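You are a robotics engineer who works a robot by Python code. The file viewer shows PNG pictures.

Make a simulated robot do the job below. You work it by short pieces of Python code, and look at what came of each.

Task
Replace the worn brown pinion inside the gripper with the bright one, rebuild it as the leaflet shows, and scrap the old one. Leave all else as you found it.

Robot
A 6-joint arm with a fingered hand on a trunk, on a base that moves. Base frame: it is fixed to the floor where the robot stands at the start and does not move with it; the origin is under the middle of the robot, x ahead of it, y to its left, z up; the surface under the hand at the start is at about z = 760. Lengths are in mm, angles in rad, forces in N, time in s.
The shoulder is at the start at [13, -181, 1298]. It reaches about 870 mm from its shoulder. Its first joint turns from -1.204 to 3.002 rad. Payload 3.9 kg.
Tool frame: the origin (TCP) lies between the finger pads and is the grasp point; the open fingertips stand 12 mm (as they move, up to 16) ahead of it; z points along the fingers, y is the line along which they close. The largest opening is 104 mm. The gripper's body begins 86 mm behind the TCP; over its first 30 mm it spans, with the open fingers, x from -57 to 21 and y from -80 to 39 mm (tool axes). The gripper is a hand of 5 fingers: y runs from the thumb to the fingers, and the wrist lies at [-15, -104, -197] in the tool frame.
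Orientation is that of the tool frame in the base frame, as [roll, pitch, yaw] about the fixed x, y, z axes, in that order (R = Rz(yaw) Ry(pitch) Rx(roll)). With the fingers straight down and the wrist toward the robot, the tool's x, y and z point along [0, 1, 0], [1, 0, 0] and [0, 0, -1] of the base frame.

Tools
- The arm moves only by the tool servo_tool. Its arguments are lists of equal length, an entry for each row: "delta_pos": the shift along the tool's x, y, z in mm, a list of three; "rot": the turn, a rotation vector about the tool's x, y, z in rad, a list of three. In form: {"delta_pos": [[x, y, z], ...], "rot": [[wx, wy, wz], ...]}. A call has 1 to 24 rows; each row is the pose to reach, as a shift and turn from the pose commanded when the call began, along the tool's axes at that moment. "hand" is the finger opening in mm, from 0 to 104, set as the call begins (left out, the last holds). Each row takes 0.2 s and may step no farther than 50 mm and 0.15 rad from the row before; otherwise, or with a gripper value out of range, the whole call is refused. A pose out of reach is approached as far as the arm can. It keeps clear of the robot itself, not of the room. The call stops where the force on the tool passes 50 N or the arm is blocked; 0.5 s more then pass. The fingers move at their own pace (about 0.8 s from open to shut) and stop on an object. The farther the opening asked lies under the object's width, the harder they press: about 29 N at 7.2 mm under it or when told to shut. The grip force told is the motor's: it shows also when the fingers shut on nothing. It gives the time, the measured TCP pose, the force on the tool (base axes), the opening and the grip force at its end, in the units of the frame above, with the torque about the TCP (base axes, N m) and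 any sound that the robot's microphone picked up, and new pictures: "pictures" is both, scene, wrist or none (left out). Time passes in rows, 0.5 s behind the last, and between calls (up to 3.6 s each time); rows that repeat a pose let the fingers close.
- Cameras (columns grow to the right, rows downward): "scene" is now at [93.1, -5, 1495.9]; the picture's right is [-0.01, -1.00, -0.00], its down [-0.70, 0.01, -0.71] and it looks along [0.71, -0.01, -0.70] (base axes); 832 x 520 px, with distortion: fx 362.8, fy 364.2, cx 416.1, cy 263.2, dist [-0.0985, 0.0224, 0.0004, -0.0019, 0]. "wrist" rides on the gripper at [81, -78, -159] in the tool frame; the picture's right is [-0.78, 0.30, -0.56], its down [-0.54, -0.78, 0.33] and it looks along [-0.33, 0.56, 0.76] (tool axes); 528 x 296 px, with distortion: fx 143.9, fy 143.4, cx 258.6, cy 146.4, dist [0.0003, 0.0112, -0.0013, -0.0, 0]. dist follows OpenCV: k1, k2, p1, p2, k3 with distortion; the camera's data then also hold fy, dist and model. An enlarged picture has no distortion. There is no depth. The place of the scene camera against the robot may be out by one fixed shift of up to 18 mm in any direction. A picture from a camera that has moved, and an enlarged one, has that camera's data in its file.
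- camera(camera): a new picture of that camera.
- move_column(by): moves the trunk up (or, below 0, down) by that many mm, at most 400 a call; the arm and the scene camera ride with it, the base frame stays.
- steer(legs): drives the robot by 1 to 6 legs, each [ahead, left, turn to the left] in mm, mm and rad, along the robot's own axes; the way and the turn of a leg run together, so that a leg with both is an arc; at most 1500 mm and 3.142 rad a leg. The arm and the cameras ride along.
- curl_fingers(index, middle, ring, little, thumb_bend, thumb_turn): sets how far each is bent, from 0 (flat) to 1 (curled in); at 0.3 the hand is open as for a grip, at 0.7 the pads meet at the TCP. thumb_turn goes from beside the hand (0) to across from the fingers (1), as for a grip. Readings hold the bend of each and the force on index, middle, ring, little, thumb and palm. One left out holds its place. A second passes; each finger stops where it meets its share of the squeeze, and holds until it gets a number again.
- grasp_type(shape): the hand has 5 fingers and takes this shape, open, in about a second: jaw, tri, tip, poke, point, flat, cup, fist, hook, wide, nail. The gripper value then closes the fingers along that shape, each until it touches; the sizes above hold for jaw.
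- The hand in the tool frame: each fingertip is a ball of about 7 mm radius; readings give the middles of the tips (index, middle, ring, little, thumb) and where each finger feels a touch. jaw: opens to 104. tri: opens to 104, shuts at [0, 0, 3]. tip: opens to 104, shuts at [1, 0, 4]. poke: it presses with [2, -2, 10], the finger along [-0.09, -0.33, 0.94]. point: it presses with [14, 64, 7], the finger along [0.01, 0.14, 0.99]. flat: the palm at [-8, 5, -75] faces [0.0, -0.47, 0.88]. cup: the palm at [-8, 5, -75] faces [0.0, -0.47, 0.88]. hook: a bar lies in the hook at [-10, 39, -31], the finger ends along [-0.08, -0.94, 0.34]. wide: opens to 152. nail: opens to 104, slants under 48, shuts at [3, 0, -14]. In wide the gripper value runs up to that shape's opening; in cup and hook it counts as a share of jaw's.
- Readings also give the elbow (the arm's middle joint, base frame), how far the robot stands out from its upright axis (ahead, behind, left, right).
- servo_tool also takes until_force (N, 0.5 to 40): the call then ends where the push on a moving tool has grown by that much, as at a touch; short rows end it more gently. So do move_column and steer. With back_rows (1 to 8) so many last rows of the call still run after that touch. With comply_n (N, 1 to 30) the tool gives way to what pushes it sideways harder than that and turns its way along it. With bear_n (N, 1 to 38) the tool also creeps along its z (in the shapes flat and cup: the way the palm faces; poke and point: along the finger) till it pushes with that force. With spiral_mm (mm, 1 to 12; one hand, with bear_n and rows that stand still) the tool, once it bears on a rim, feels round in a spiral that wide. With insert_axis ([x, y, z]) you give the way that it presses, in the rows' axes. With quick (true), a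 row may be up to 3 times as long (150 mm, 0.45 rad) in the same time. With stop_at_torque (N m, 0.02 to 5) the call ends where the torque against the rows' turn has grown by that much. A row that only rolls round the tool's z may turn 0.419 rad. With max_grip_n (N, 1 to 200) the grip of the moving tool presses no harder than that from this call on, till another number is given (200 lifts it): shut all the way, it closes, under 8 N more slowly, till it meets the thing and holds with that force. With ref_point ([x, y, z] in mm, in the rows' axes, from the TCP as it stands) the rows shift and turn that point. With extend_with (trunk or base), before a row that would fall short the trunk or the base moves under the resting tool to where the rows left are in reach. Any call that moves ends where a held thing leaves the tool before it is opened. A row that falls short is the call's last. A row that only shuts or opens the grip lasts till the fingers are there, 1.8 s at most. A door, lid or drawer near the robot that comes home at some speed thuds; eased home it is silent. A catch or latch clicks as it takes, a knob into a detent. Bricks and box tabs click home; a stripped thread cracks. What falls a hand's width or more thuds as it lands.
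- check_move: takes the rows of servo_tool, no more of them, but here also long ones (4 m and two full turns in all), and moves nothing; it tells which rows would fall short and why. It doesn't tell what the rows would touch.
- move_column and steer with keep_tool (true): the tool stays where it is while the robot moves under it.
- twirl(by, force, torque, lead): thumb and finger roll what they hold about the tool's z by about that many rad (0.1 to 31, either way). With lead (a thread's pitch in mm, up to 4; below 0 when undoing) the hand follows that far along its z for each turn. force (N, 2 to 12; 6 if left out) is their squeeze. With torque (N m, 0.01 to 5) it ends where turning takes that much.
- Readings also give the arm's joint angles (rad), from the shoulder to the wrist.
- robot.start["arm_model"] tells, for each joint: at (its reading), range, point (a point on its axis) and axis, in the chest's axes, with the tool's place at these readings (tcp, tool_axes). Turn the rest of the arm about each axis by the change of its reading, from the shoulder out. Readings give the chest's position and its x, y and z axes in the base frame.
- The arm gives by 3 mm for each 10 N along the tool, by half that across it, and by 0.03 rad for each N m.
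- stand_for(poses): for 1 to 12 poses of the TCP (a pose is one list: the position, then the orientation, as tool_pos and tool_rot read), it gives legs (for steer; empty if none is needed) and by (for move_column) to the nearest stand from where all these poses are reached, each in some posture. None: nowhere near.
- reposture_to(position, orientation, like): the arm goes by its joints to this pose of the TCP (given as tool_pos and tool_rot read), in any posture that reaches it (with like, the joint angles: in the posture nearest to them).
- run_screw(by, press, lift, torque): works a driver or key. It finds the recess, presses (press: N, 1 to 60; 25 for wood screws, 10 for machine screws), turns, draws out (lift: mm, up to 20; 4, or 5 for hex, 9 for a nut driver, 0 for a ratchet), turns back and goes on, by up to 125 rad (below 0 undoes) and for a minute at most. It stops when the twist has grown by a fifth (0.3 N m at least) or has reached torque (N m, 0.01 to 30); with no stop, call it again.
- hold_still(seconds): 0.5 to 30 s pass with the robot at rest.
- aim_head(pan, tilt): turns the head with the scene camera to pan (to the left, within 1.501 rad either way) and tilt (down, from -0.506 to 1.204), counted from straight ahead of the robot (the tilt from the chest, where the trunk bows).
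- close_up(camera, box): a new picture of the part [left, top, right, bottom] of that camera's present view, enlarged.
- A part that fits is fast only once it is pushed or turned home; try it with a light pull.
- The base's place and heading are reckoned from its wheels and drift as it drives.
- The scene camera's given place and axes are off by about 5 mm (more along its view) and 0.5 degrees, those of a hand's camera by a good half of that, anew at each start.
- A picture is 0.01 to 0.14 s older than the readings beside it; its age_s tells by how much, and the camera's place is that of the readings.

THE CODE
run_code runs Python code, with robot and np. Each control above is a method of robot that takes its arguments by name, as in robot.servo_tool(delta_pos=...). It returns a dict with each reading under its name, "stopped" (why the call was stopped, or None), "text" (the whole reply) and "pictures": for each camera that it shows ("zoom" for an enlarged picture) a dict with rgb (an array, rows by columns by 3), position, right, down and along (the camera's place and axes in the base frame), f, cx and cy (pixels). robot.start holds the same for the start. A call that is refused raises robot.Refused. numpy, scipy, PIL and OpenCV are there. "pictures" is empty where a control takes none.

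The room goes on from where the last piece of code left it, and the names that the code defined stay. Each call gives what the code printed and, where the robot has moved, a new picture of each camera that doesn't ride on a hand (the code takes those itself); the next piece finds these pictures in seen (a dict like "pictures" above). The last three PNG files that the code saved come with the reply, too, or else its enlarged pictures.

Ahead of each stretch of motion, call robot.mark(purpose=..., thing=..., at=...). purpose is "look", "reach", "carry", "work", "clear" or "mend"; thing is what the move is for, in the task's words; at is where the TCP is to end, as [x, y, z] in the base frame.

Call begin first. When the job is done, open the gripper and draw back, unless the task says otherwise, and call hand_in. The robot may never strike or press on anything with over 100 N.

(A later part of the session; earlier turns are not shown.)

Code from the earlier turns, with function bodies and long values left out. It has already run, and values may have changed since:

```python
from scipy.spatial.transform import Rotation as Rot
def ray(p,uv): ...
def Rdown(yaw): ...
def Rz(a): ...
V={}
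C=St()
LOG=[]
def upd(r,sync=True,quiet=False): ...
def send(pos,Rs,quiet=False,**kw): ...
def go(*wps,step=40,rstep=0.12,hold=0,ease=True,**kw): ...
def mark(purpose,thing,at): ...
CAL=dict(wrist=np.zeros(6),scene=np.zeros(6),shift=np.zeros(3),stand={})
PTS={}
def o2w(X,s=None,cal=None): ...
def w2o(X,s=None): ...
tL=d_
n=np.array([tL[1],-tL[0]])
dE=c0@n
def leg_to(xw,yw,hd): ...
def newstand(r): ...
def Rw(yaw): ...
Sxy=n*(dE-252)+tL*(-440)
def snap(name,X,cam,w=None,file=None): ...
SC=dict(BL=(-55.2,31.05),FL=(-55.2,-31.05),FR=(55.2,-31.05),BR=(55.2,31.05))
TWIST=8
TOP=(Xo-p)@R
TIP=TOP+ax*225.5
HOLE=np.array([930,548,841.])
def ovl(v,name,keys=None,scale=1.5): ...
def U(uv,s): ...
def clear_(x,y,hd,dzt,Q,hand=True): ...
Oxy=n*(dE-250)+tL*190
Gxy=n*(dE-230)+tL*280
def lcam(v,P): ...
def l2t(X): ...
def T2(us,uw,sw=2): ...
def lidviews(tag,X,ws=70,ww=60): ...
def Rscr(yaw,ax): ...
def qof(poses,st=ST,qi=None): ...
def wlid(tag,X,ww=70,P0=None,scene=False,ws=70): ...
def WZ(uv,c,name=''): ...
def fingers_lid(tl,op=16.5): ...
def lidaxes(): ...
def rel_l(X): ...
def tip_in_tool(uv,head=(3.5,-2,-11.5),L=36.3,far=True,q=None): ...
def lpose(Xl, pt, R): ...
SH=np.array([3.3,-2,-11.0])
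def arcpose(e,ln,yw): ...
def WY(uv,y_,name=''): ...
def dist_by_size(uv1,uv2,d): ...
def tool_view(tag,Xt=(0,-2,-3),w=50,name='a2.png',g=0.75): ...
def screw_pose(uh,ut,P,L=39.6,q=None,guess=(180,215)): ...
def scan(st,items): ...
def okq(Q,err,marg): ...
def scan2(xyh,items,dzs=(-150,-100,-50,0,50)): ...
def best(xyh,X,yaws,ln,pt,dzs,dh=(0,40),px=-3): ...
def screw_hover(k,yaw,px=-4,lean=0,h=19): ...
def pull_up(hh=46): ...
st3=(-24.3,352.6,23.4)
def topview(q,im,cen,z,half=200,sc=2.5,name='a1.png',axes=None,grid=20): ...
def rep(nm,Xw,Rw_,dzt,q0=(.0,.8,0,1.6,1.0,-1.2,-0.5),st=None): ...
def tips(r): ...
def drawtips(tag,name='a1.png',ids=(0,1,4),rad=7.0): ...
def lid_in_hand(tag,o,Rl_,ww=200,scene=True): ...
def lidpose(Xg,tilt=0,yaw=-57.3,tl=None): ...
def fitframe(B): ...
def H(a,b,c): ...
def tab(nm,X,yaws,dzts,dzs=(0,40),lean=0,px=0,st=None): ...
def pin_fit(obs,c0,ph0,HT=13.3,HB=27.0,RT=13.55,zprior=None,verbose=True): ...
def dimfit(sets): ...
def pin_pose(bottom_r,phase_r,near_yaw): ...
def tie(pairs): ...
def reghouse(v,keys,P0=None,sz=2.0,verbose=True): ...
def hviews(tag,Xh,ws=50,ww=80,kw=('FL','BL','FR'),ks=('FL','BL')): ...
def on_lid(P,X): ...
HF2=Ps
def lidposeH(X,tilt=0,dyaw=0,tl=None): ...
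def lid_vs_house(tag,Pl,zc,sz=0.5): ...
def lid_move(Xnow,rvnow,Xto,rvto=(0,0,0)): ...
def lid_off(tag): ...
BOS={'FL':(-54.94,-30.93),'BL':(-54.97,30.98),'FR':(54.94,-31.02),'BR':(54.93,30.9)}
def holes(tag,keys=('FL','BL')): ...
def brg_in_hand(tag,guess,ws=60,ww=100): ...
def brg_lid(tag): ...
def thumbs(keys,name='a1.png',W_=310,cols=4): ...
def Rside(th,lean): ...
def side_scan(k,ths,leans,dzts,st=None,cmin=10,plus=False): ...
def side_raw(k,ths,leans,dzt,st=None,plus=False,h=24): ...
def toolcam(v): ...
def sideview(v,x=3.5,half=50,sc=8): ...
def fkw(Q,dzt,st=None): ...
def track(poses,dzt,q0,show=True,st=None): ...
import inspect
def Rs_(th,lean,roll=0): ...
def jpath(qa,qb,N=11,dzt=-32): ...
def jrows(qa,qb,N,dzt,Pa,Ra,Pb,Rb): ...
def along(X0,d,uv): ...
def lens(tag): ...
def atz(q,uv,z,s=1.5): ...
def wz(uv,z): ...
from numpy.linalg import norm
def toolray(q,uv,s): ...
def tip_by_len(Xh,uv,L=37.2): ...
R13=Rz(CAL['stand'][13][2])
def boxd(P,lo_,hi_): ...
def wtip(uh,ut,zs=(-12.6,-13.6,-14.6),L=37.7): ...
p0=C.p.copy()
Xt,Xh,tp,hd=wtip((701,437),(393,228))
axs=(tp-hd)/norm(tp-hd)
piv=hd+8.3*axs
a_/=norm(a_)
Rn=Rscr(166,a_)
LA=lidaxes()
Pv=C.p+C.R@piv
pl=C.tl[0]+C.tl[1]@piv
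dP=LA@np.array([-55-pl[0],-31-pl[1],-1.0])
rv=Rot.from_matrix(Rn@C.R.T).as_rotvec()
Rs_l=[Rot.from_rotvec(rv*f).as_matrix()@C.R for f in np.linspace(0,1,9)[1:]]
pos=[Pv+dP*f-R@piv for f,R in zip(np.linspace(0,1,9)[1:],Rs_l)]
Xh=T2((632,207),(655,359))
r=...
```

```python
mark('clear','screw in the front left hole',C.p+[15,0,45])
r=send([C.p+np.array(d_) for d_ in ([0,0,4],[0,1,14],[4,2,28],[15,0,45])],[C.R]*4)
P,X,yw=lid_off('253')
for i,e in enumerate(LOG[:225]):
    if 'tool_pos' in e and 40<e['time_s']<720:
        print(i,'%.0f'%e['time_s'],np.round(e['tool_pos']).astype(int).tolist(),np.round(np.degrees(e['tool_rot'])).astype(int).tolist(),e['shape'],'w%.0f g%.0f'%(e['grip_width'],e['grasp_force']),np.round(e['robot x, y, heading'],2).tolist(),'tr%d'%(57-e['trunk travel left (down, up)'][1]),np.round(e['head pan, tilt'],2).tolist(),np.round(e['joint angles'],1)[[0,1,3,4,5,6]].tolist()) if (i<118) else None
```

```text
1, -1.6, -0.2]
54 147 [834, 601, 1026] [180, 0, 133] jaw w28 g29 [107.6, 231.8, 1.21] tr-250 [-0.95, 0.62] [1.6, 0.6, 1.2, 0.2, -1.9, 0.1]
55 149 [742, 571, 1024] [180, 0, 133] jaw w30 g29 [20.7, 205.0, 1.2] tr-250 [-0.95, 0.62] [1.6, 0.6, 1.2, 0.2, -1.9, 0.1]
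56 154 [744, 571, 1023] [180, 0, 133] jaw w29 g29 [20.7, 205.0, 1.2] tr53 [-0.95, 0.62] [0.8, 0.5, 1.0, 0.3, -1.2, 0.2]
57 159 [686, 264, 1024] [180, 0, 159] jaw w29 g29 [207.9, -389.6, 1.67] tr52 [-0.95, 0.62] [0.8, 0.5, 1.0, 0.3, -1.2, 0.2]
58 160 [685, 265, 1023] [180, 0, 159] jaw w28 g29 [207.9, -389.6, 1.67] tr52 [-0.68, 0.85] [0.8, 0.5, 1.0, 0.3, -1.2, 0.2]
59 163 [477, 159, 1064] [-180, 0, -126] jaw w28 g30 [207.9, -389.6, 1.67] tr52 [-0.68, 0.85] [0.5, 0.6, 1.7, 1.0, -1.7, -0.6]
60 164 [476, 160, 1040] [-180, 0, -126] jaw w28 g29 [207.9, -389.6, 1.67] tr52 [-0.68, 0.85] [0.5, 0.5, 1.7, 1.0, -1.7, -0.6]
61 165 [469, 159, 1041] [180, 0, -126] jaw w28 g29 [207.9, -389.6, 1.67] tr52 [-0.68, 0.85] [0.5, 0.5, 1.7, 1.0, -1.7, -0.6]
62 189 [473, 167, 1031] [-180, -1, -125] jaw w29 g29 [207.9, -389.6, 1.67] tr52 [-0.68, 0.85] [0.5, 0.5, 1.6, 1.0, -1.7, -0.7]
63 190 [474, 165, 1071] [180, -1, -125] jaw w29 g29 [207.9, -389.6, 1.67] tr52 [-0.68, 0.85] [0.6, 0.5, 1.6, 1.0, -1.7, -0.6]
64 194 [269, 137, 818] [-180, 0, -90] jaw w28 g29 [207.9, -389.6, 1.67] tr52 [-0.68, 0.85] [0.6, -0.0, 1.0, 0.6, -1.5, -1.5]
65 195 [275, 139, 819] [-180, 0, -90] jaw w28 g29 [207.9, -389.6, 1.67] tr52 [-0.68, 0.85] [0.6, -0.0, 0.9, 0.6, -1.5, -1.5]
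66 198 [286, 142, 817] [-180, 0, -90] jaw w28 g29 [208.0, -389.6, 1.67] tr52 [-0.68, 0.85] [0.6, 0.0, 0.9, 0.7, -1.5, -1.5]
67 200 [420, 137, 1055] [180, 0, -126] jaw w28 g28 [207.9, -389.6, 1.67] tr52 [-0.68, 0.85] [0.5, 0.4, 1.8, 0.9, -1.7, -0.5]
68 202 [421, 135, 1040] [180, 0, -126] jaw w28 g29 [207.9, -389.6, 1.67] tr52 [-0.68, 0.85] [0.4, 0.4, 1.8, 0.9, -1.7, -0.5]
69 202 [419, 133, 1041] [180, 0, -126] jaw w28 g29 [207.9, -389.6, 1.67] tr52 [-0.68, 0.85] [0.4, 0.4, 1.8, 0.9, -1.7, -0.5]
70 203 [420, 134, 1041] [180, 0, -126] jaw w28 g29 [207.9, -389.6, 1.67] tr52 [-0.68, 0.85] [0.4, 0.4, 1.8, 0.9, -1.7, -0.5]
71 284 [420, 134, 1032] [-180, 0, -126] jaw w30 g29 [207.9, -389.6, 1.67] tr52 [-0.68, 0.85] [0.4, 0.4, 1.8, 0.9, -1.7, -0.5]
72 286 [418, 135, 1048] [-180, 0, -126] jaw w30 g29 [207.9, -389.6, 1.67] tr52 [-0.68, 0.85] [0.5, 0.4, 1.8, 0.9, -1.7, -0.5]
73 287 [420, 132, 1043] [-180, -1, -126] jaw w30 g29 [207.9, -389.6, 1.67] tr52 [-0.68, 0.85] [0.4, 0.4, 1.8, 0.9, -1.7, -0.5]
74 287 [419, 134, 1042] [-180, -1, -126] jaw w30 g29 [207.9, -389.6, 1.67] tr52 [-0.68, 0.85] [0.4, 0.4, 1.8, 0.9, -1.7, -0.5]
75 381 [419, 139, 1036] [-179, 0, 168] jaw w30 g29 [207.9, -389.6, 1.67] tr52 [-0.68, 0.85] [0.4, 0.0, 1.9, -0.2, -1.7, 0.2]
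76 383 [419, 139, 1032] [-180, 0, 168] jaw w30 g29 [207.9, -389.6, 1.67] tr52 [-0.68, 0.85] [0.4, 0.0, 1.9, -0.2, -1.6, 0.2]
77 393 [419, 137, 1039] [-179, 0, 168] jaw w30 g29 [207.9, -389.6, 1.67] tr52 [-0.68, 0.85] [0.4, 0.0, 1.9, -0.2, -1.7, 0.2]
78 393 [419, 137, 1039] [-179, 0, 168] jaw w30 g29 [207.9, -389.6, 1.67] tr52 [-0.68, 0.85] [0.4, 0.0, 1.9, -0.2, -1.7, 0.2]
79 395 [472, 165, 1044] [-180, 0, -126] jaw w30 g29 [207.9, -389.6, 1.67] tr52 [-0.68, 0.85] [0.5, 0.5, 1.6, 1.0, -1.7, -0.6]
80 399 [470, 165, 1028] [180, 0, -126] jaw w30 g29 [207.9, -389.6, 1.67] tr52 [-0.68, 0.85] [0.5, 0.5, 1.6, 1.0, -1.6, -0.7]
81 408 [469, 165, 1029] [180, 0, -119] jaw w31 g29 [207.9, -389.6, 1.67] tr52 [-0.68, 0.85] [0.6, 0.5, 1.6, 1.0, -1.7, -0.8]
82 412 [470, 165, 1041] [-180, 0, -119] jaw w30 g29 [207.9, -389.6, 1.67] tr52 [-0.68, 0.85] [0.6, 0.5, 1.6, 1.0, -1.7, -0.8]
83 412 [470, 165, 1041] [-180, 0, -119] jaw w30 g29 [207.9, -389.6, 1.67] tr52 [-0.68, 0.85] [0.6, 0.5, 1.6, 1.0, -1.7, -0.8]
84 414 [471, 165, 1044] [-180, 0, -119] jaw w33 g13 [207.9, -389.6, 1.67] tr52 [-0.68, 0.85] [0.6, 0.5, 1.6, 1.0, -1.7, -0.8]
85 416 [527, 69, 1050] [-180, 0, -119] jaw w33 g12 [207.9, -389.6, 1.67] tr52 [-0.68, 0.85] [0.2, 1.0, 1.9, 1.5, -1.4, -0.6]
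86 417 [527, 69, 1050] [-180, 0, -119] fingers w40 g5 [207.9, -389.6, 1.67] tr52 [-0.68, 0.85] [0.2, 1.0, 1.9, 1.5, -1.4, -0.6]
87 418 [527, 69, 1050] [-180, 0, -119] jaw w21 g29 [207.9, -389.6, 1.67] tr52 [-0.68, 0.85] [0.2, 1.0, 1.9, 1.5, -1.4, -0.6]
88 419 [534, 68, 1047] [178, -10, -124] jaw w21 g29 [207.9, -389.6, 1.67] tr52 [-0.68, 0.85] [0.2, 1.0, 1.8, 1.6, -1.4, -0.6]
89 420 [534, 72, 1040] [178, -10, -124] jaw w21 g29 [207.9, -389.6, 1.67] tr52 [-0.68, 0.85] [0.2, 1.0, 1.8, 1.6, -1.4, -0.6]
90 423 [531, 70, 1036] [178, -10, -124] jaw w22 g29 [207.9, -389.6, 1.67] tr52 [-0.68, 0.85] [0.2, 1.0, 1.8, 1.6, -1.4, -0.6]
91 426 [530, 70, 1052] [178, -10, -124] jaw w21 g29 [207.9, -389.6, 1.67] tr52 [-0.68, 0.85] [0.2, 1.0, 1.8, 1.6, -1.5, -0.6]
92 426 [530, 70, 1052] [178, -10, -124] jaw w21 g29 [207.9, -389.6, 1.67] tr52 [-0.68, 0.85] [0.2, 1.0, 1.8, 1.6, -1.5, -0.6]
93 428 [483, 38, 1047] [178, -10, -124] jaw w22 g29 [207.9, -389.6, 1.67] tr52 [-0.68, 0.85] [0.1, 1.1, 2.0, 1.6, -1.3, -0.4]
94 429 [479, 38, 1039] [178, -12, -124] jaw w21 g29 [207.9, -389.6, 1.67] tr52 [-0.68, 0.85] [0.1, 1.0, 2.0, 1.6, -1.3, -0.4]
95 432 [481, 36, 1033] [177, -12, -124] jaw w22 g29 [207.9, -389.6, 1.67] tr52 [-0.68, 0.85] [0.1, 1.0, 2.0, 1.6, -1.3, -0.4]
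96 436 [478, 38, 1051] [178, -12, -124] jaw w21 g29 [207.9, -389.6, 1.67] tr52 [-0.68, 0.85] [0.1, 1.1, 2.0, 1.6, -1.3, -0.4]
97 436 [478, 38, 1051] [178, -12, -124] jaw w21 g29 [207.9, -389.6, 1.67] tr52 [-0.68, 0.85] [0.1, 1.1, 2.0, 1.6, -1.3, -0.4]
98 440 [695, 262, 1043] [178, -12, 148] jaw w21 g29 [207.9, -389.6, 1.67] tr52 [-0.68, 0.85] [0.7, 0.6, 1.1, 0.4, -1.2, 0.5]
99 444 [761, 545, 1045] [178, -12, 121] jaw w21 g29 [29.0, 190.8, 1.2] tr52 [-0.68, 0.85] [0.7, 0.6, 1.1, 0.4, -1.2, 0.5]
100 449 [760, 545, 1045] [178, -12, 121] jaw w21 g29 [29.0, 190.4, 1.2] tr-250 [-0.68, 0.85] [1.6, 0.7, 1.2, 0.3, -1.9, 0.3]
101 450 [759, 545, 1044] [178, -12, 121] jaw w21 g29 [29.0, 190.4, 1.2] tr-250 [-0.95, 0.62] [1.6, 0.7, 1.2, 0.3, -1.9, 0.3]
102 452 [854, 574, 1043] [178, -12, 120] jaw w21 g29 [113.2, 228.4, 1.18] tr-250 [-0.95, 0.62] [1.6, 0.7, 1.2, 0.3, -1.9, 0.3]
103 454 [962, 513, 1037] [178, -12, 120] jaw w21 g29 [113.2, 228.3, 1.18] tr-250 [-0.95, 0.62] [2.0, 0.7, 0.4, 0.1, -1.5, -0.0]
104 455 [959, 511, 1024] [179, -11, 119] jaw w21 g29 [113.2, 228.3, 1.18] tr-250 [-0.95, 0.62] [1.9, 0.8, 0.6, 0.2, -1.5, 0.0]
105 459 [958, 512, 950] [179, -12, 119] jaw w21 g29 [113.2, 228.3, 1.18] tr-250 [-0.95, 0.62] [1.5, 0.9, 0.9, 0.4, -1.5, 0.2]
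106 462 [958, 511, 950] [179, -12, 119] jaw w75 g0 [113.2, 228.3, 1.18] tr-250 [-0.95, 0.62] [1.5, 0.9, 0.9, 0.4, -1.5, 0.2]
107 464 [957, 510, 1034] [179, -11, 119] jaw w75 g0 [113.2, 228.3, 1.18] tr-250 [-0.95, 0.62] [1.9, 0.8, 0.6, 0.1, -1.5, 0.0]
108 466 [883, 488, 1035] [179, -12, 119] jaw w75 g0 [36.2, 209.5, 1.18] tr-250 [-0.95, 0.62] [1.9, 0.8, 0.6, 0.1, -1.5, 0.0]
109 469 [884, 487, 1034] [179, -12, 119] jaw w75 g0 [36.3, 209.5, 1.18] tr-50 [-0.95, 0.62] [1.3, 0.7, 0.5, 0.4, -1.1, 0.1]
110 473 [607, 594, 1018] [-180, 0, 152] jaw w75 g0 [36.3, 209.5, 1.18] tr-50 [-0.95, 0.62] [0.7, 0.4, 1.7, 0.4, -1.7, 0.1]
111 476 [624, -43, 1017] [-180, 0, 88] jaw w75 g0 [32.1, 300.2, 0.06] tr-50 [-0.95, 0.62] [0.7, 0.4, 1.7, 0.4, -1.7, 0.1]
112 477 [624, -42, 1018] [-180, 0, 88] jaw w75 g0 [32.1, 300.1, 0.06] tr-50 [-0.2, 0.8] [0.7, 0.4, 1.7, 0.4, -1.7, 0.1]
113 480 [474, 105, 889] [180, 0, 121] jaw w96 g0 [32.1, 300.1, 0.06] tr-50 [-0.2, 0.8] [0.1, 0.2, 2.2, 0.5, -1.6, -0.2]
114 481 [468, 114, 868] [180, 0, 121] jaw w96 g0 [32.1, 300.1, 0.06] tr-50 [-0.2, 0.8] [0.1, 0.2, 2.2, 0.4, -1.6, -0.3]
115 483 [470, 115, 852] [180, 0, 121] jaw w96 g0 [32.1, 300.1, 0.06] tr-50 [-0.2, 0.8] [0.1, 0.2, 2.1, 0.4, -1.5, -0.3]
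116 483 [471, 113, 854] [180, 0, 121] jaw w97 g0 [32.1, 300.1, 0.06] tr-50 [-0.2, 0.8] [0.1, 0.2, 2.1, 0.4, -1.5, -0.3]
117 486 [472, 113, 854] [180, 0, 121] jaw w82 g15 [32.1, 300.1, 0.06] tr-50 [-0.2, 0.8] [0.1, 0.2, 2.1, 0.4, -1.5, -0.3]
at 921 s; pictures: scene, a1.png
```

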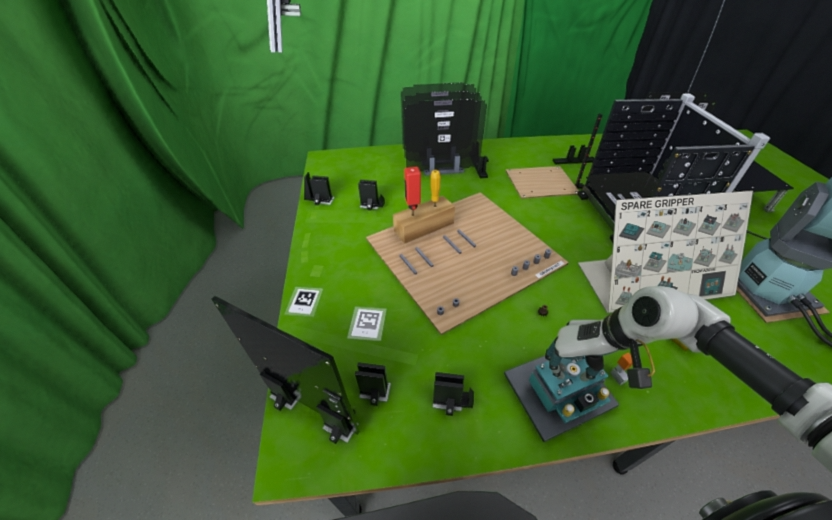

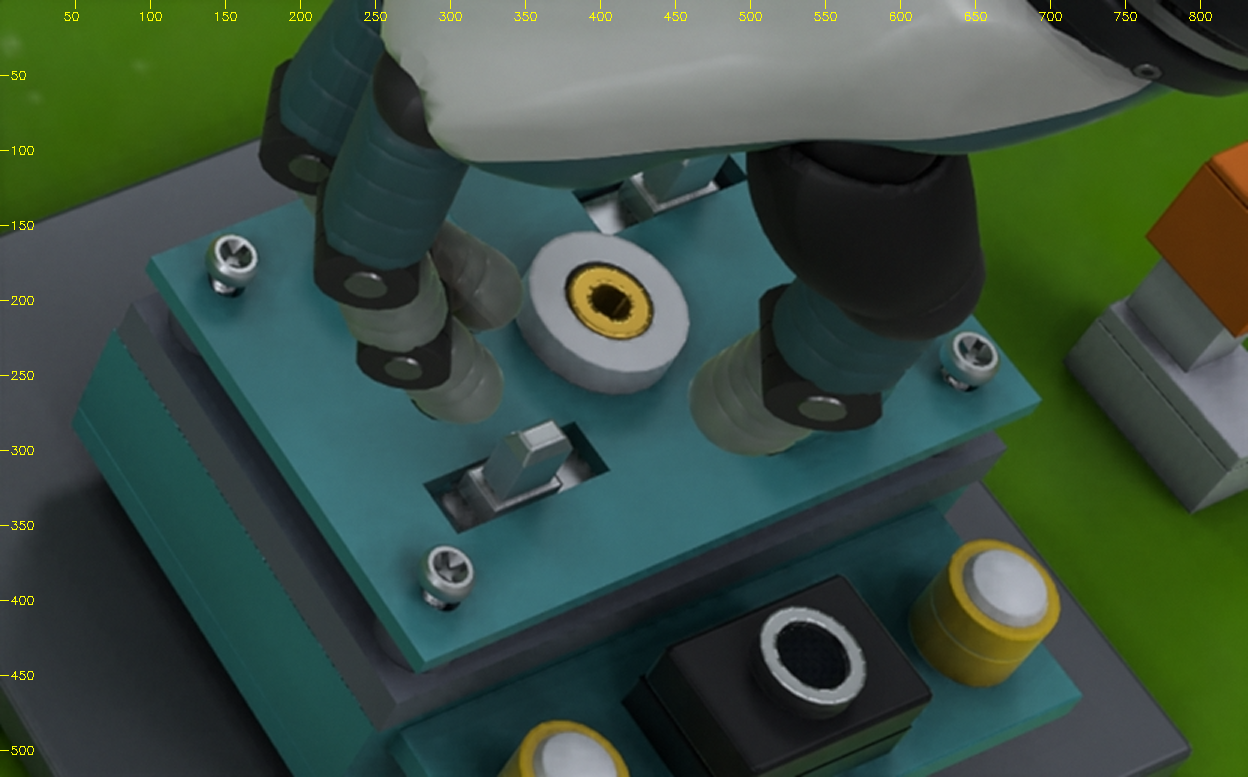

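```python
print(X,yw)
for i in range(40,55):
    e=LOG[i]; print(i,'%.0f'%e['time_s'],np.round(e['tool_pos']).astype(int).tolist(),np.round(np.degrees(e['tool_rot'])).astype(int).tolist(),e['shape'],'w%.0f g%.0f'%(e['grip_width'],e['grasp_force']),np.round(e['robot x, y, heading'],2).tolist(),'tr%d'%(57-e['trunk travel left (down, up)'][1]),np.round(e['joint angles'],1)[[0,1,3,4,5,6]].tolist(),e['stopped'])
print(LOG[53]['text'])
print(CAL['stand']); print(n,tL,dE,HOLE,Sxy,SH,Oxy,Gxy,TIP,TOP,TWIST)
```

```text
[ 0.07  0.14 -0.  ] 0.32226465333645143
40 67 [516, -59, 1018] [-180, 0, 75] jaw w96 g0 [11.7, 320.2, 0.13] tr-54 [0.1, 1.2, 2.1, 0.8, -1.4, 0.9] None
41 94 [518, -58, 890] [-176, 2, 76] jaw w96 g0 [11.7, 320.2, 0.13] tr-150 [-0.0, 1.4, 2.2, 0.8, -1.3, 1.0] None
42 100 [631, -110, 1032] [-180, 0, 69] jaw w96 g0 [11.7, 320.2, 0.13] tr-150 [-0.3, 2.3, 1.7, 1.6, -0.6, 1.1] None
43 106 [789, 182, 1034] [180, 0, 96] jaw w96 g0 [43.2, 287.8, 0.6] tr-149 [-0.3, 2.3, 1.7, 1.6, -0.6, 1.1] stopped in leg 1: the robot was blocked (the scanner: something stands in the base's way); the commanded pose is now the measured one
44 108 [789, 182, 1034] [180, 0, 96] jaw w96 g0 [43.2, 287.8, 0.6] tr-149 [-0.3, 2.3, 1.7, 1.6, -0.6, 1.1] None
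45 115 [789, 181, 1036] [180, 0, 96] jaw w96 g0 [43.2, 287.8, 0.6] tr-249 [0.1, 2.4, 1.7, 1.9, -0.8, 0.8] None
46 118 [840, 432, 1034] [-180, 0, 120] jaw w96 g0 [110.2, 231.8, 1.0] tr-250 [0.1, 2.4, 1.7, 1.9, -0.8, 0.8] None
47 123 [953, 345, 1039] [-180, 0, 117] jaw w96 g0 [110.1, 231.7, 1.0] tr-250 [1.7, 0.8, 1.0, 0.2, -1.8, -0.1] None
48 130 [917, 509, 1038] [-180, 0, 128] jaw w96 g0 [115.0, 233.4, 1.21] tr-250 [1.7, 0.8, 1.0, 0.2, -1.8, -0.1] stopped in leg 1: the robot was blocked (no touch is felt); the commanded pose is now the measured one
49 138 [935, 536, 972] [180, 0, 131] jaw w74 g0 [115.0, 233.4, 1.21] tr-250 [1.6, 0.8, 0.9, 0.3, -1.6, -0.1] None
50 139 [936, 535, 970] [180, 0, 131] jaw w74 g0 [107.6, 231.8, 1.21] tr-250 [1.6, 0.8, 0.8, 0.3, -1.6, -0.1] None
51 140 [932, 537, 949] [-180, 0, 132] jaw w57 g0 [107.6, 231.8, 1.21] tr-250 [1.5, 0.8, 0.9, 0.4, -1.6, -0.1] None
52 143 [932, 537, 949] [-180, 0, 132] jaw w30 g30 [107.6, 231.8, 1.21] tr-250 [1.5, 0.8, 0.9, 0.4, -1.6, -0.1] None
53 145 [933, 537, 1030] [-180, 0, 132] jaw w29 g29 [107.6, 231.8, 1.21] tr-250 [1.9, 0.7, 0.6, 0.1, -1.6, -0.2] None
54 147 [834, 601, 1026] [180, 0, 133] jaw w28 g29 [107.6, 231.8, 1.21] tr-250 [1.6, 0.6, 1.2, 0.2, -1.9, 0.1] None
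time_s: 145.0
tool_pos: [932.7, 537.1, 1029.8]
tool_rot: [-3.141, 0.002, 2.301]
force: [-0.6, 0.4, -3.7]
moment: [0.02, 0.01, 0.0]
grip_width: 29.2
grasp_force: 28.9
shape: jaw
bend: [0.56, 0.56, 0.63, 0.62, 0.56, 1.0]
finger forces: [16.3, 10.6, 2.5, 0.0, 28.4, 0.0]
fingertips: [[5.9, 25.5, 4.2], [-11.0, 25.3, 3.9], [-27.0, 16.9, -0.4], [-42.6, 19.2, -12.7], [0.4, -25.8, 2.8]]
touch: [[6.5, 20.7, 4.2], [-10.8, 20.9, 4.2], [-22.3, 18.5, -1.1], -, [0.3, -20.8, 2.4]]
joint angles: [1.885, 0.71, 0.0, 0.609, 0.101, -1.597, -0.213]
elbow: [593.9, 392.7, 1078.8]
joints allow a turn about the tool's z of: [0.873, -0.175]
trunk travel left (down, up): [-150.0, 307.0]
robot x, y, heading: [107.6, 231.8, 1.208]
stands out: [633.0, 309.0, 285.0, 729.0]
chest position: [127.3, 266.1, 1040.3]
chest axes: [[0.3439, 0.9063, -0.2457], [-0.9345, 0.3558, 0.0046], [0.0916, 0.228, 0.9693]]
head pan, tilt: [-0.949, 0.62]
stops so far: 2
{0: array([ 0.78, -0.44, -0.01]), 2: array([0., 0., 0.]), 3: array([ 0.06, -0.45,  0.01]), 4: array([-0.99,  0.65,  0.01]), 5: array([-1.2 , -1.07,  0.01]), 6: array([-0.83, -2.25,  0.01]), 7: array([4.68, 3.51, 0.03]), 8: array([-16.99,  -2.23,   0.04]), 9: array([-18.52,   1.02,   0.04]), 10: array([-17.72,  -1.97,   0.04]), 11: array([-16.7 ,  -2.12,   0.03]), 12: array([-18.87,  -3.71,   0.03]), 13: array([-20.91,  -0.9 ,   0.03])}
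[0.95 0.32] [-0.32  0.95] 332.89352759705173 [930. 548. 841.] [ 215.9  -391.83] [  3.3  -2.  -11. ] [ 18.54 206.46] [  9.05 298.17] [-31.4   -2.53 173.86] [ 12.75   1.29 -47.24] 8.36333899813625
at 921 s; pictures: none, as the robot has not moved
```

```python
def rf2w(p,st=None):
    st=st3 if st is None else st; return np.r_[st[0],st[1],0]+Rz(np.radians(st[2]))@np.array(p,float)
Xtr=rf2w((600,-545,1045)); ytr=st3[2]+52; print(Xtr,ytr)
qe=rep('travel',Xtr,Rdown(ytr),45,q0=[.7,.6,0,1.1,.4,-1.2,.5])
qf=np.array(C.r['joint angles']); print(qf); 
for X0,yw in (((520,140,1000),160),((600,130,1040),130),((680,110,1060),120)):
    qs=rep('st',X0,Rdown(yw),45,q0=qf); jpath(qs,qe,dzt=45)
```

```text
[ 742.8    90.71 1045.  ] 75.4
travel   45 err 0.0 marg 0.74 sv 69 vis 2 [ 0.83  0.51  0.    1.    0.12 -1.26  0.39] {}
[-0.27  1.12  0.    1.64 -1.68  1.04  2.13]
st       45 err 0.0 marg 0.82 sv 53 vis 36 [ 0.05  1.08  0.    1.39 -1.49  1.19  2.05] {}
0.0 [ 520.  140. 1000.] z [ 0. -0. -1.] x [-0.94  0.34 -0.  ] low 1008 wr [ 510.   68. 1153.] {}
0.1 [ 592.  174. 1052.] z [ 0.29  0.21 -0.94] x [-0.89  0.43 -0.18] low 1059 wr [ 536.   73. 1177.] {}
0.2 [ 658.  180. 1115.] z [ 0.55  0.3  -0.78] x [-0.75  0.59 -0.3 ] low 1109 wr [ 560.   71. 1200.] {}
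0.3 [ 714.  158. 1173.] z [ 0.74  0.27 -0.61] x [-0.55  0.77 -0.33] low 1155 wr [ 582.   63. 1220.] {}
0.4 [ 756.  115. 1213.] z [ 0.86  0.15 -0.49] x [-0.32  0.91 -0.28] low 1187 wr [ 601.   51. 1233.] {}
0.5 [ 785.   65. 1227.] z [ 0.88 -0.02 -0.47] x [-0.08  0.98 -0.18] low 1199 wr [ 617.   39. 1239.] {}
0.6 [ 800.   22. 1212.] z [ 0.83 -0.16 -0.54] x [ 0.14  0.99 -0.08] low 1188 wr [ 632.   32. 1237.] {}
0.7 [ 802.   -1. 1175.] z [ 0.69 -0.23 -0.68] x [ 0.29  0.96 -0.03] low 1159 wr [ 645.   32. 1228.] {}
0.8 [ 793.    3. 1126.] z [ 0.5  -0.21 -0.84] x [ 0.37  0.93 -0.01] low 1122 wr [ 655.   43. 1216.] {}
0.9 [ 774.   36. 1078.] z [ 0.26 -0.11 -0.96] x [ 0.36  0.93 -0.01] low 1086 wr [ 664.   64. 1205.] {}
1.0 [ 743.   91. 1045.] z [ 0.  0. -1.] x [0.25 0.97 0.  ] low 1053 wr [ 670.   94. 1198.] {}
st       45 err 0.0 marg 0.40 sv 63 vis 32 [ 0.29  1.03  0.    1.33 -1.83  1.16  2.6 ] {}
0.0 [ 600.  130. 1040.] z [ 0.  0. -1.] x [-0.64  0.77  0.  ] low 1048 wr [ 555.   73. 1193.] {}
0.1 [ 652.  171. 1096.] z [ 0.28  0.2  -0.94] x [-0.69  0.73 -0.05] low 1103 wr [ 572.   83. 1217.] {}
0.2 [ 700.  185. 1163.] z [ 0.53  0.32 -0.78] x [-0.63  0.76 -0.12] low 1155 wr [ 588.   85. 1241.] {}
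0.3 [ 741.  170. 1225.] z [ 0.74  0.33 -0.59] x [-0.5   0.86 -0.14] low 1204 wr [ 603.   79. 1261.] {}
0.4 [ 774.  131. 1268.] z [ 0.87  0.22 -0.44] x [-0.29  0.95 -0.1 ] low 1239 wr [ 616.   67. 1274.] {}
0.5 [ 797.   80. 1282.] z [ 0.92  0.05 -0.4 ] x [-0.06  1.   -0.01] low 1251 wr [ 629.   54. 1278.] {}
0.6 [ 810.   33. 1263.] z [ 0.87 -0.11 -0.47] x [0.16 0.99 0.07] low 1235 wr [ 641.   44. 1271.] {}
0.7 [ 812.    5. 1216.] z [ 0.75 -0.19 -0.63] x [0.33 0.94 0.1 ] low 1197 wr [ 651.   41. 1257.] {}
0.8 [ 802.    6. 1154.] z [ 0.55 -0.19 -0.82] x [0.42 0.91 0.07] low 1149 wr [ 660.   48. 1237.] {}
0.9 [ 779.   36. 1092.] z [ 0.29 -0.11 -0.95] x [0.39 0.92 0.02] low 1100 wr [ 667.   66. 1216.] {}
1.0 [ 743.   91. 1045.] z [ 0.  0. -1.] x [0.25 0.97 0.  ] low 1053 wr [ 670.   94. 1198.] {}
st       45 err 0.0 marg 0.44 sv 69 vis 40 [ 0.65  0.88  0.    1.   -2.11  1.25  2.57] {}
0.0 [ 680.  110. 1060.] z [ 0.  0. -1.] x [-0.5   0.87  0.  ] low 1068 wr [ 626.   61. 1213.] {}
0.1 [ 728.  154. 1115.] z [ 0.31  0.15 -0.94] x [-0.58  0.81 -0.06] low 1123 wr [ 636.   79. 1237.] {}
0.2 [ 766.  174. 1182.] z [ 0.57  0.25 -0.78] x [-0.55  0.82 -0.14] low 1174 wr [ 644.   87. 1261.] {}
0.3 [ 795.  166. 1245.] z [ 0.77  0.26 -0.59] x [-0.43  0.89 -0.17] low 1223 wr [ 650.   86. 1281.] {}
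0.4 [ 815.  134. 1289.] z [ 0.89  0.16 -0.44] x [-0.24  0.96 -0.12] low 1259 wr [ 655.   79. 1294.] {}
0.5 [ 828.   87. 1303.] z [ 0.92  0.01 -0.38] x [-0.03  1.   -0.03] low 1271 wr [ 660.   68. 1297.] {}
0.6 [ 833.   43. 1283.] z [ 0.88 -0.14 -0.46] x [0.18 0.98 0.05] low 1255 wr [ 664.   58. 1289.] {}
0.7 [ 829.   15. 1234.] z [ 0.76 -0.22 -0.62] x [0.34 0.94 0.09] low 1215 wr [ 669.   53. 1272.] {}
0.8 [ 814.   13. 1168.] z [ 0.56 -0.2  -0.81] x [0.42 0.9  0.07] low 1162 wr [ 672.   57. 1249.] {}
0.9 [ 785.   41. 1100.] z [ 0.29 -0.11 -0.95] x [0.4  0.92 0.02] low 1107 wr [ 672.   71. 1223.] {}
1.0 [ 743.   91. 1045.] z [ 0.  0. -1.] x [0.25 0.97 0.  ] low 1053 wr [ 670.   94. 1198.] {}
at 921 s; pictures: none, as the robot has not moved
```

```python
Pt=w2o(Xtr); Rt=Rw(ytr)
mark('reach','red electric screwdriver',Pt)
r=go((w2o(np.array([530,135,1000.])),Rw(155)),step=40)
try:
    r=robot.reposture_to(position=Pt.tolist(),orientation=Rot.from_matrix(Rt).as_euler('xyz').tolist(),like=qe.tolist()); upd(r); print(r['joint angles'],r['trunk travel left (down, up)'])
except robot.Refused as e: print('refused',e)
print(PTS.keys())
```

```text
t 922.9 pos [ 542.9  120.  1005.2] rpy [-179.97   -0.11  153.32] F [-0.2, 0.1, -0.4] M [0.0, -0.02, -0.04] w 26.3 gf 0.1 ff [0.0, 0.1, 0.0, 0.1, 0.0, 0.0] stop None
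   > joints allow a turn about the tool's z of: [0.524, -0.873]
   > stops so far: 2
t 928.3 pos [ 754.3   67.5 1044.5] rpy [179.97  -0.23  73.45] F [0.2, -0.4, -0.1] M [-0.01, 0.01, 0.01] w 26.3 gf 0.1 ff [0.1, 0.1, 0.0, 0.0, 0.0, 0.0] stop None
   > stops so far: 2
[0.836, 0.496, 0.0, 0.984, 0.101, -1.262, 0.387] [-446.0, 11.0]
dict_keys(['BL', 'BR', 'FL', 'FR', 'L1', 'L2', 'L3', 'L4', 'R1', 'R2', 'R3', 'R4', 'bF', 'bR', 'brg', 'd1', 'd2', 'dh', 'dtop', 'h1', 'h2', 'h3', 'h4', 'k1', 'k2', 'k3', 'k4', 'lab1', 'p1', 'p2', 'p3', 'p4', 'pin', 'r1', 'sBL', 'sFL', 'sFR', 't1', 't2', 't3', 't4', 'yh', 'ytop', 'sBR'])
at 928 s; pictures: scene
```

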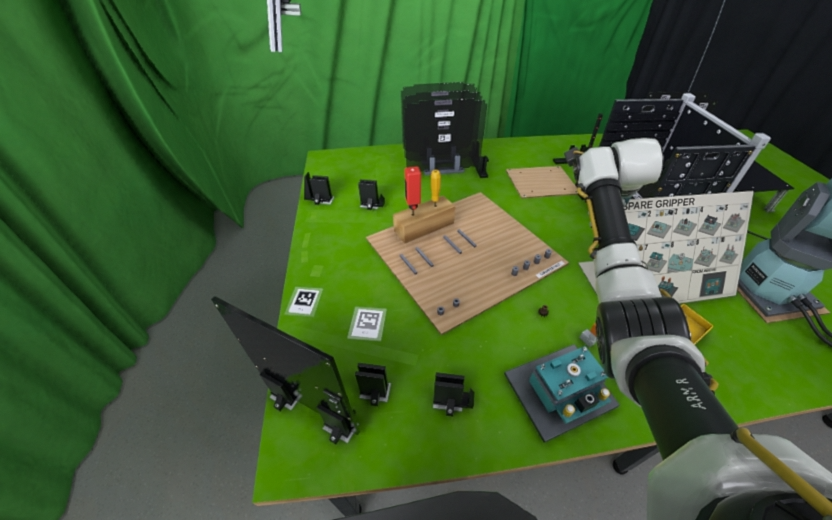

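```python
P,X,yw=lid_off('254')
leg=leg_to(*Oxy,70); print(leg)
def arc(leg,st,N=9):
    out=[]
    for t in np.linspace(0,1,N):
        phi=leg[2]*t; M=np.eye(2) if abs(phi)<1e-4 else np.array([[np.sin(phi),-(1-np.cos(phi))],[1-np.cos(phi),np.sin(phi)]])/phi
        d=Rz(np.radians(st[2]))[:2,:2]@M@np.array(leg[:2])*t; out.append((st[0]+d[0],st[1]+d[1],st[2]+np.degrees(phi)))
    return out
for s in arc(leg,st3): print(np.round(s,0),'gap %.0f'%(dE-n@np.array(s[:2])),'hand',rf2w((600,-545,1045),s).round(0),clear_(*s,45,np.array(C.r['joint angles'])))
```

```text
n [586] med 0.65 x=465.18(0.05) y=110.92(0.06) z=852.29(0.02) yaw=-57.67(0.06)
lid off [ 0.05  0.16 -0.  ] yaw 0.28 {'BL': [-0.1, -0.11], 'FL': [0.2, -0.1], 'FR': [0.2, 0.43], 'BR': [-0.1, 0.43]}
[-79.11833661324042, -135.10394628322456, 0.8134217564922627]
[-24. 353.  23.] gap 244 hand [ 743.   91. 1045.] {}
[-26. 333.  29.] gap 252 hand [ 764.  150. 1045.] {}
[-25. 314.  35.] gap 258 hand [ 779.  212. 1045.] {}
[-22. 294.  41.] gap 261 hand [ 788.  275. 1045.] {}
[-18. 275.  47.] gap 263 hand [ 790.  338. 1045.] {}
[-11. 257.  53.] gap 263 hand [ 786.  401. 1045.] {}
[ -3. 239.  58.] gap 260 hand [ 776.  464. 1045.] {}
[  7. 222.  64.] gap 256 hand [ 759.  525. 1045.] {}
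[ 19. 206.  70.] gap 250 hand [ 736.  584. 1045.] {}
at 928 s; pictures: a1.png
```

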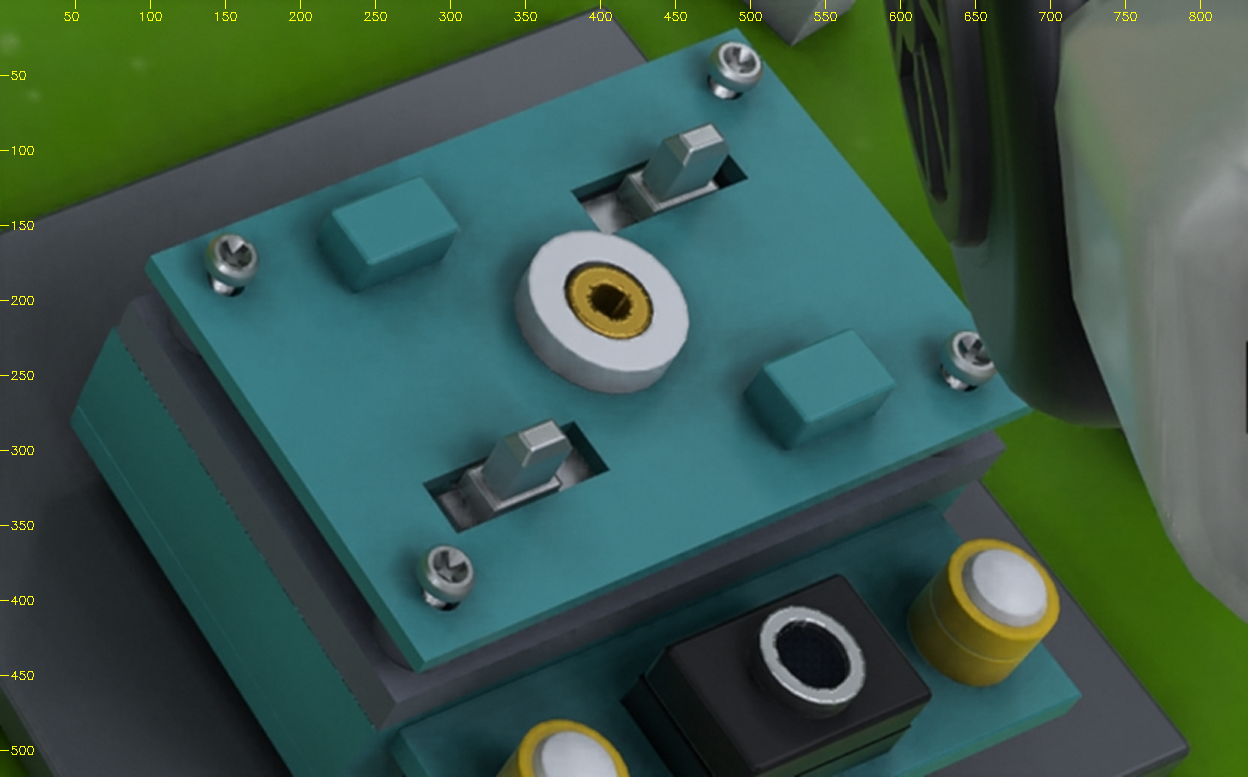

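```python
ql=lcam(V['s254'],HF2); HEADS={}
for k,uv in (('BL',(234,251)),('BR',(738,58)),('FL',(447,567)),('FR',(969,349))):
    o,v=ray(ql,U(uv,1.5)); HEADS[k]=o+v*(7.8-o[2])/v[2]; print(k,HEADS[k].round(1),(HEADS[k][:2]-BOS[k]).round(1))
mark('reach','red electric screwdriver',w2o(np.array([736,584,1045.])))
r=robot.steer(legs=[leg]); upd(r); newstand(r)
if not r['stopped']:
    r=robot.move_column(by=-296,keep_tool=True); upd(r); print(r['joint angles'],r['trunk travel left (down, up)'])
    r=robot.aim_head(pan=-0.95,tilt=0.62); upd(r,sync=False,quiet=True)
    r=robot.grasp_type(shape='jaw'); upd(r,sync=False,quiet=True)
for k in ('d1','d2','h1','h2','h3','h4','dh','yh','dtop','ytop','p1','p2','p3','p4','lab1','t1','t2','t3','t4','brg'): print(k,PTS[k].round(1),end='; ')
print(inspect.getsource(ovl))
```

```text
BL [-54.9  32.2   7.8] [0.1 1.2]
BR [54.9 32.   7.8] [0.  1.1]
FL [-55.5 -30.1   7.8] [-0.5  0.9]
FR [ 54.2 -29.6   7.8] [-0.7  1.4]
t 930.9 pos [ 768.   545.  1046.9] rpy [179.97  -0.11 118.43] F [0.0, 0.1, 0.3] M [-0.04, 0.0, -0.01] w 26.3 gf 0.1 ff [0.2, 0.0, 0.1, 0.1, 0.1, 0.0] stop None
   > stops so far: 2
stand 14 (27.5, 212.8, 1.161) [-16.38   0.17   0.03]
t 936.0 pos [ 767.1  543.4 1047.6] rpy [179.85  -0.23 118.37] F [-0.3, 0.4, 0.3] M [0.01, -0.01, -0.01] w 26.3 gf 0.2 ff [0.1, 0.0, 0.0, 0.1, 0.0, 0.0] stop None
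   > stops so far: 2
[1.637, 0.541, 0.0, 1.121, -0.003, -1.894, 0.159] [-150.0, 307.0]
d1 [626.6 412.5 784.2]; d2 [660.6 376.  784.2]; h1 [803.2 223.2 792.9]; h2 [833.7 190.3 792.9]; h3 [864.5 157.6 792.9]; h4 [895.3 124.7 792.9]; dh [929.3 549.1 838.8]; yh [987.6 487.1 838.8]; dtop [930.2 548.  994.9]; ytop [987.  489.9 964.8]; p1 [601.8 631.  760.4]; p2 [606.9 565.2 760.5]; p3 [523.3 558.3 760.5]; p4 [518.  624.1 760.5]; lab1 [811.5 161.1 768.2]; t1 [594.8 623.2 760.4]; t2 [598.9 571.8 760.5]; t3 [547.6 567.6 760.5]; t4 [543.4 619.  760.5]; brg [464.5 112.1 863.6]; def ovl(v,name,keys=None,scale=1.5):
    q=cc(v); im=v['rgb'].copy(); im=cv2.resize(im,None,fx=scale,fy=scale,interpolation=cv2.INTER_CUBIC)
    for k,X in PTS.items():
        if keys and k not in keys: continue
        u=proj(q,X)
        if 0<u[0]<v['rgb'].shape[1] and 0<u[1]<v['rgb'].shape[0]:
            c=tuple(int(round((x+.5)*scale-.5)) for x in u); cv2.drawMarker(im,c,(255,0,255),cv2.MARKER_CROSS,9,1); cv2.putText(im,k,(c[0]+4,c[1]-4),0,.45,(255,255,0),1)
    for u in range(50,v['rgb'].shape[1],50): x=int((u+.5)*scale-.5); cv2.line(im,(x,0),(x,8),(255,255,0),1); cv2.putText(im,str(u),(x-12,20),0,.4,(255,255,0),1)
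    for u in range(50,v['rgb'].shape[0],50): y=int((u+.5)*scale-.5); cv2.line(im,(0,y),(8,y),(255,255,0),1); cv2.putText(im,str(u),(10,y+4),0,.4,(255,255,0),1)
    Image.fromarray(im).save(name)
at 939 s; pictures: scene
```

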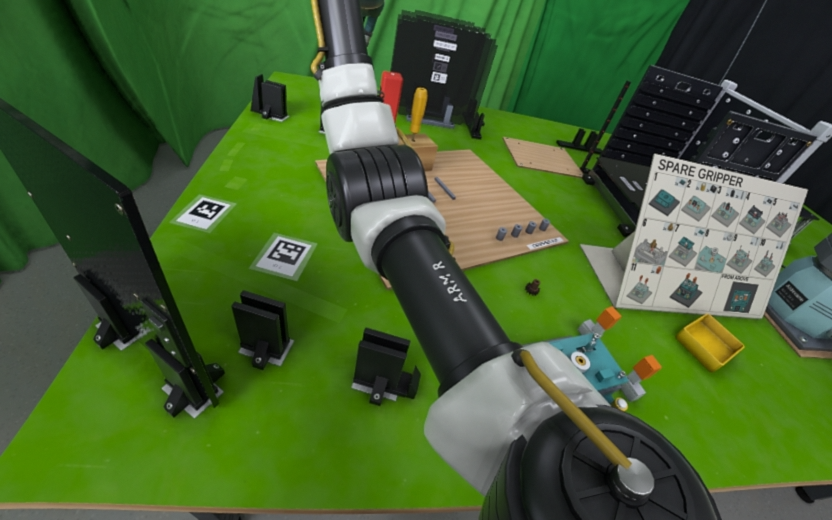

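```python
a=snap('s255a',w2o(PTS['t1']*.5+PTS['t3']*.5),'scene',w=70); ovl(a,'a1.png',keys=['t1','t2','t3','t4','p1','p2','p3','p4'])
b=snap('s255b',w2o(PTS['h2']*.5+PTS['h3']*.5),'scene',w=70); ovl(b,'a2.png',keys=['h1','h2','h3','h4','lab1'])
c=snap('s255c',w2o(H(0,0,5)),'scene',w=70); ovl(c,'a3.png',keys=['brg'])
```

```text
at 945 s; pictures: a1.png, a2.png, a3.png
```

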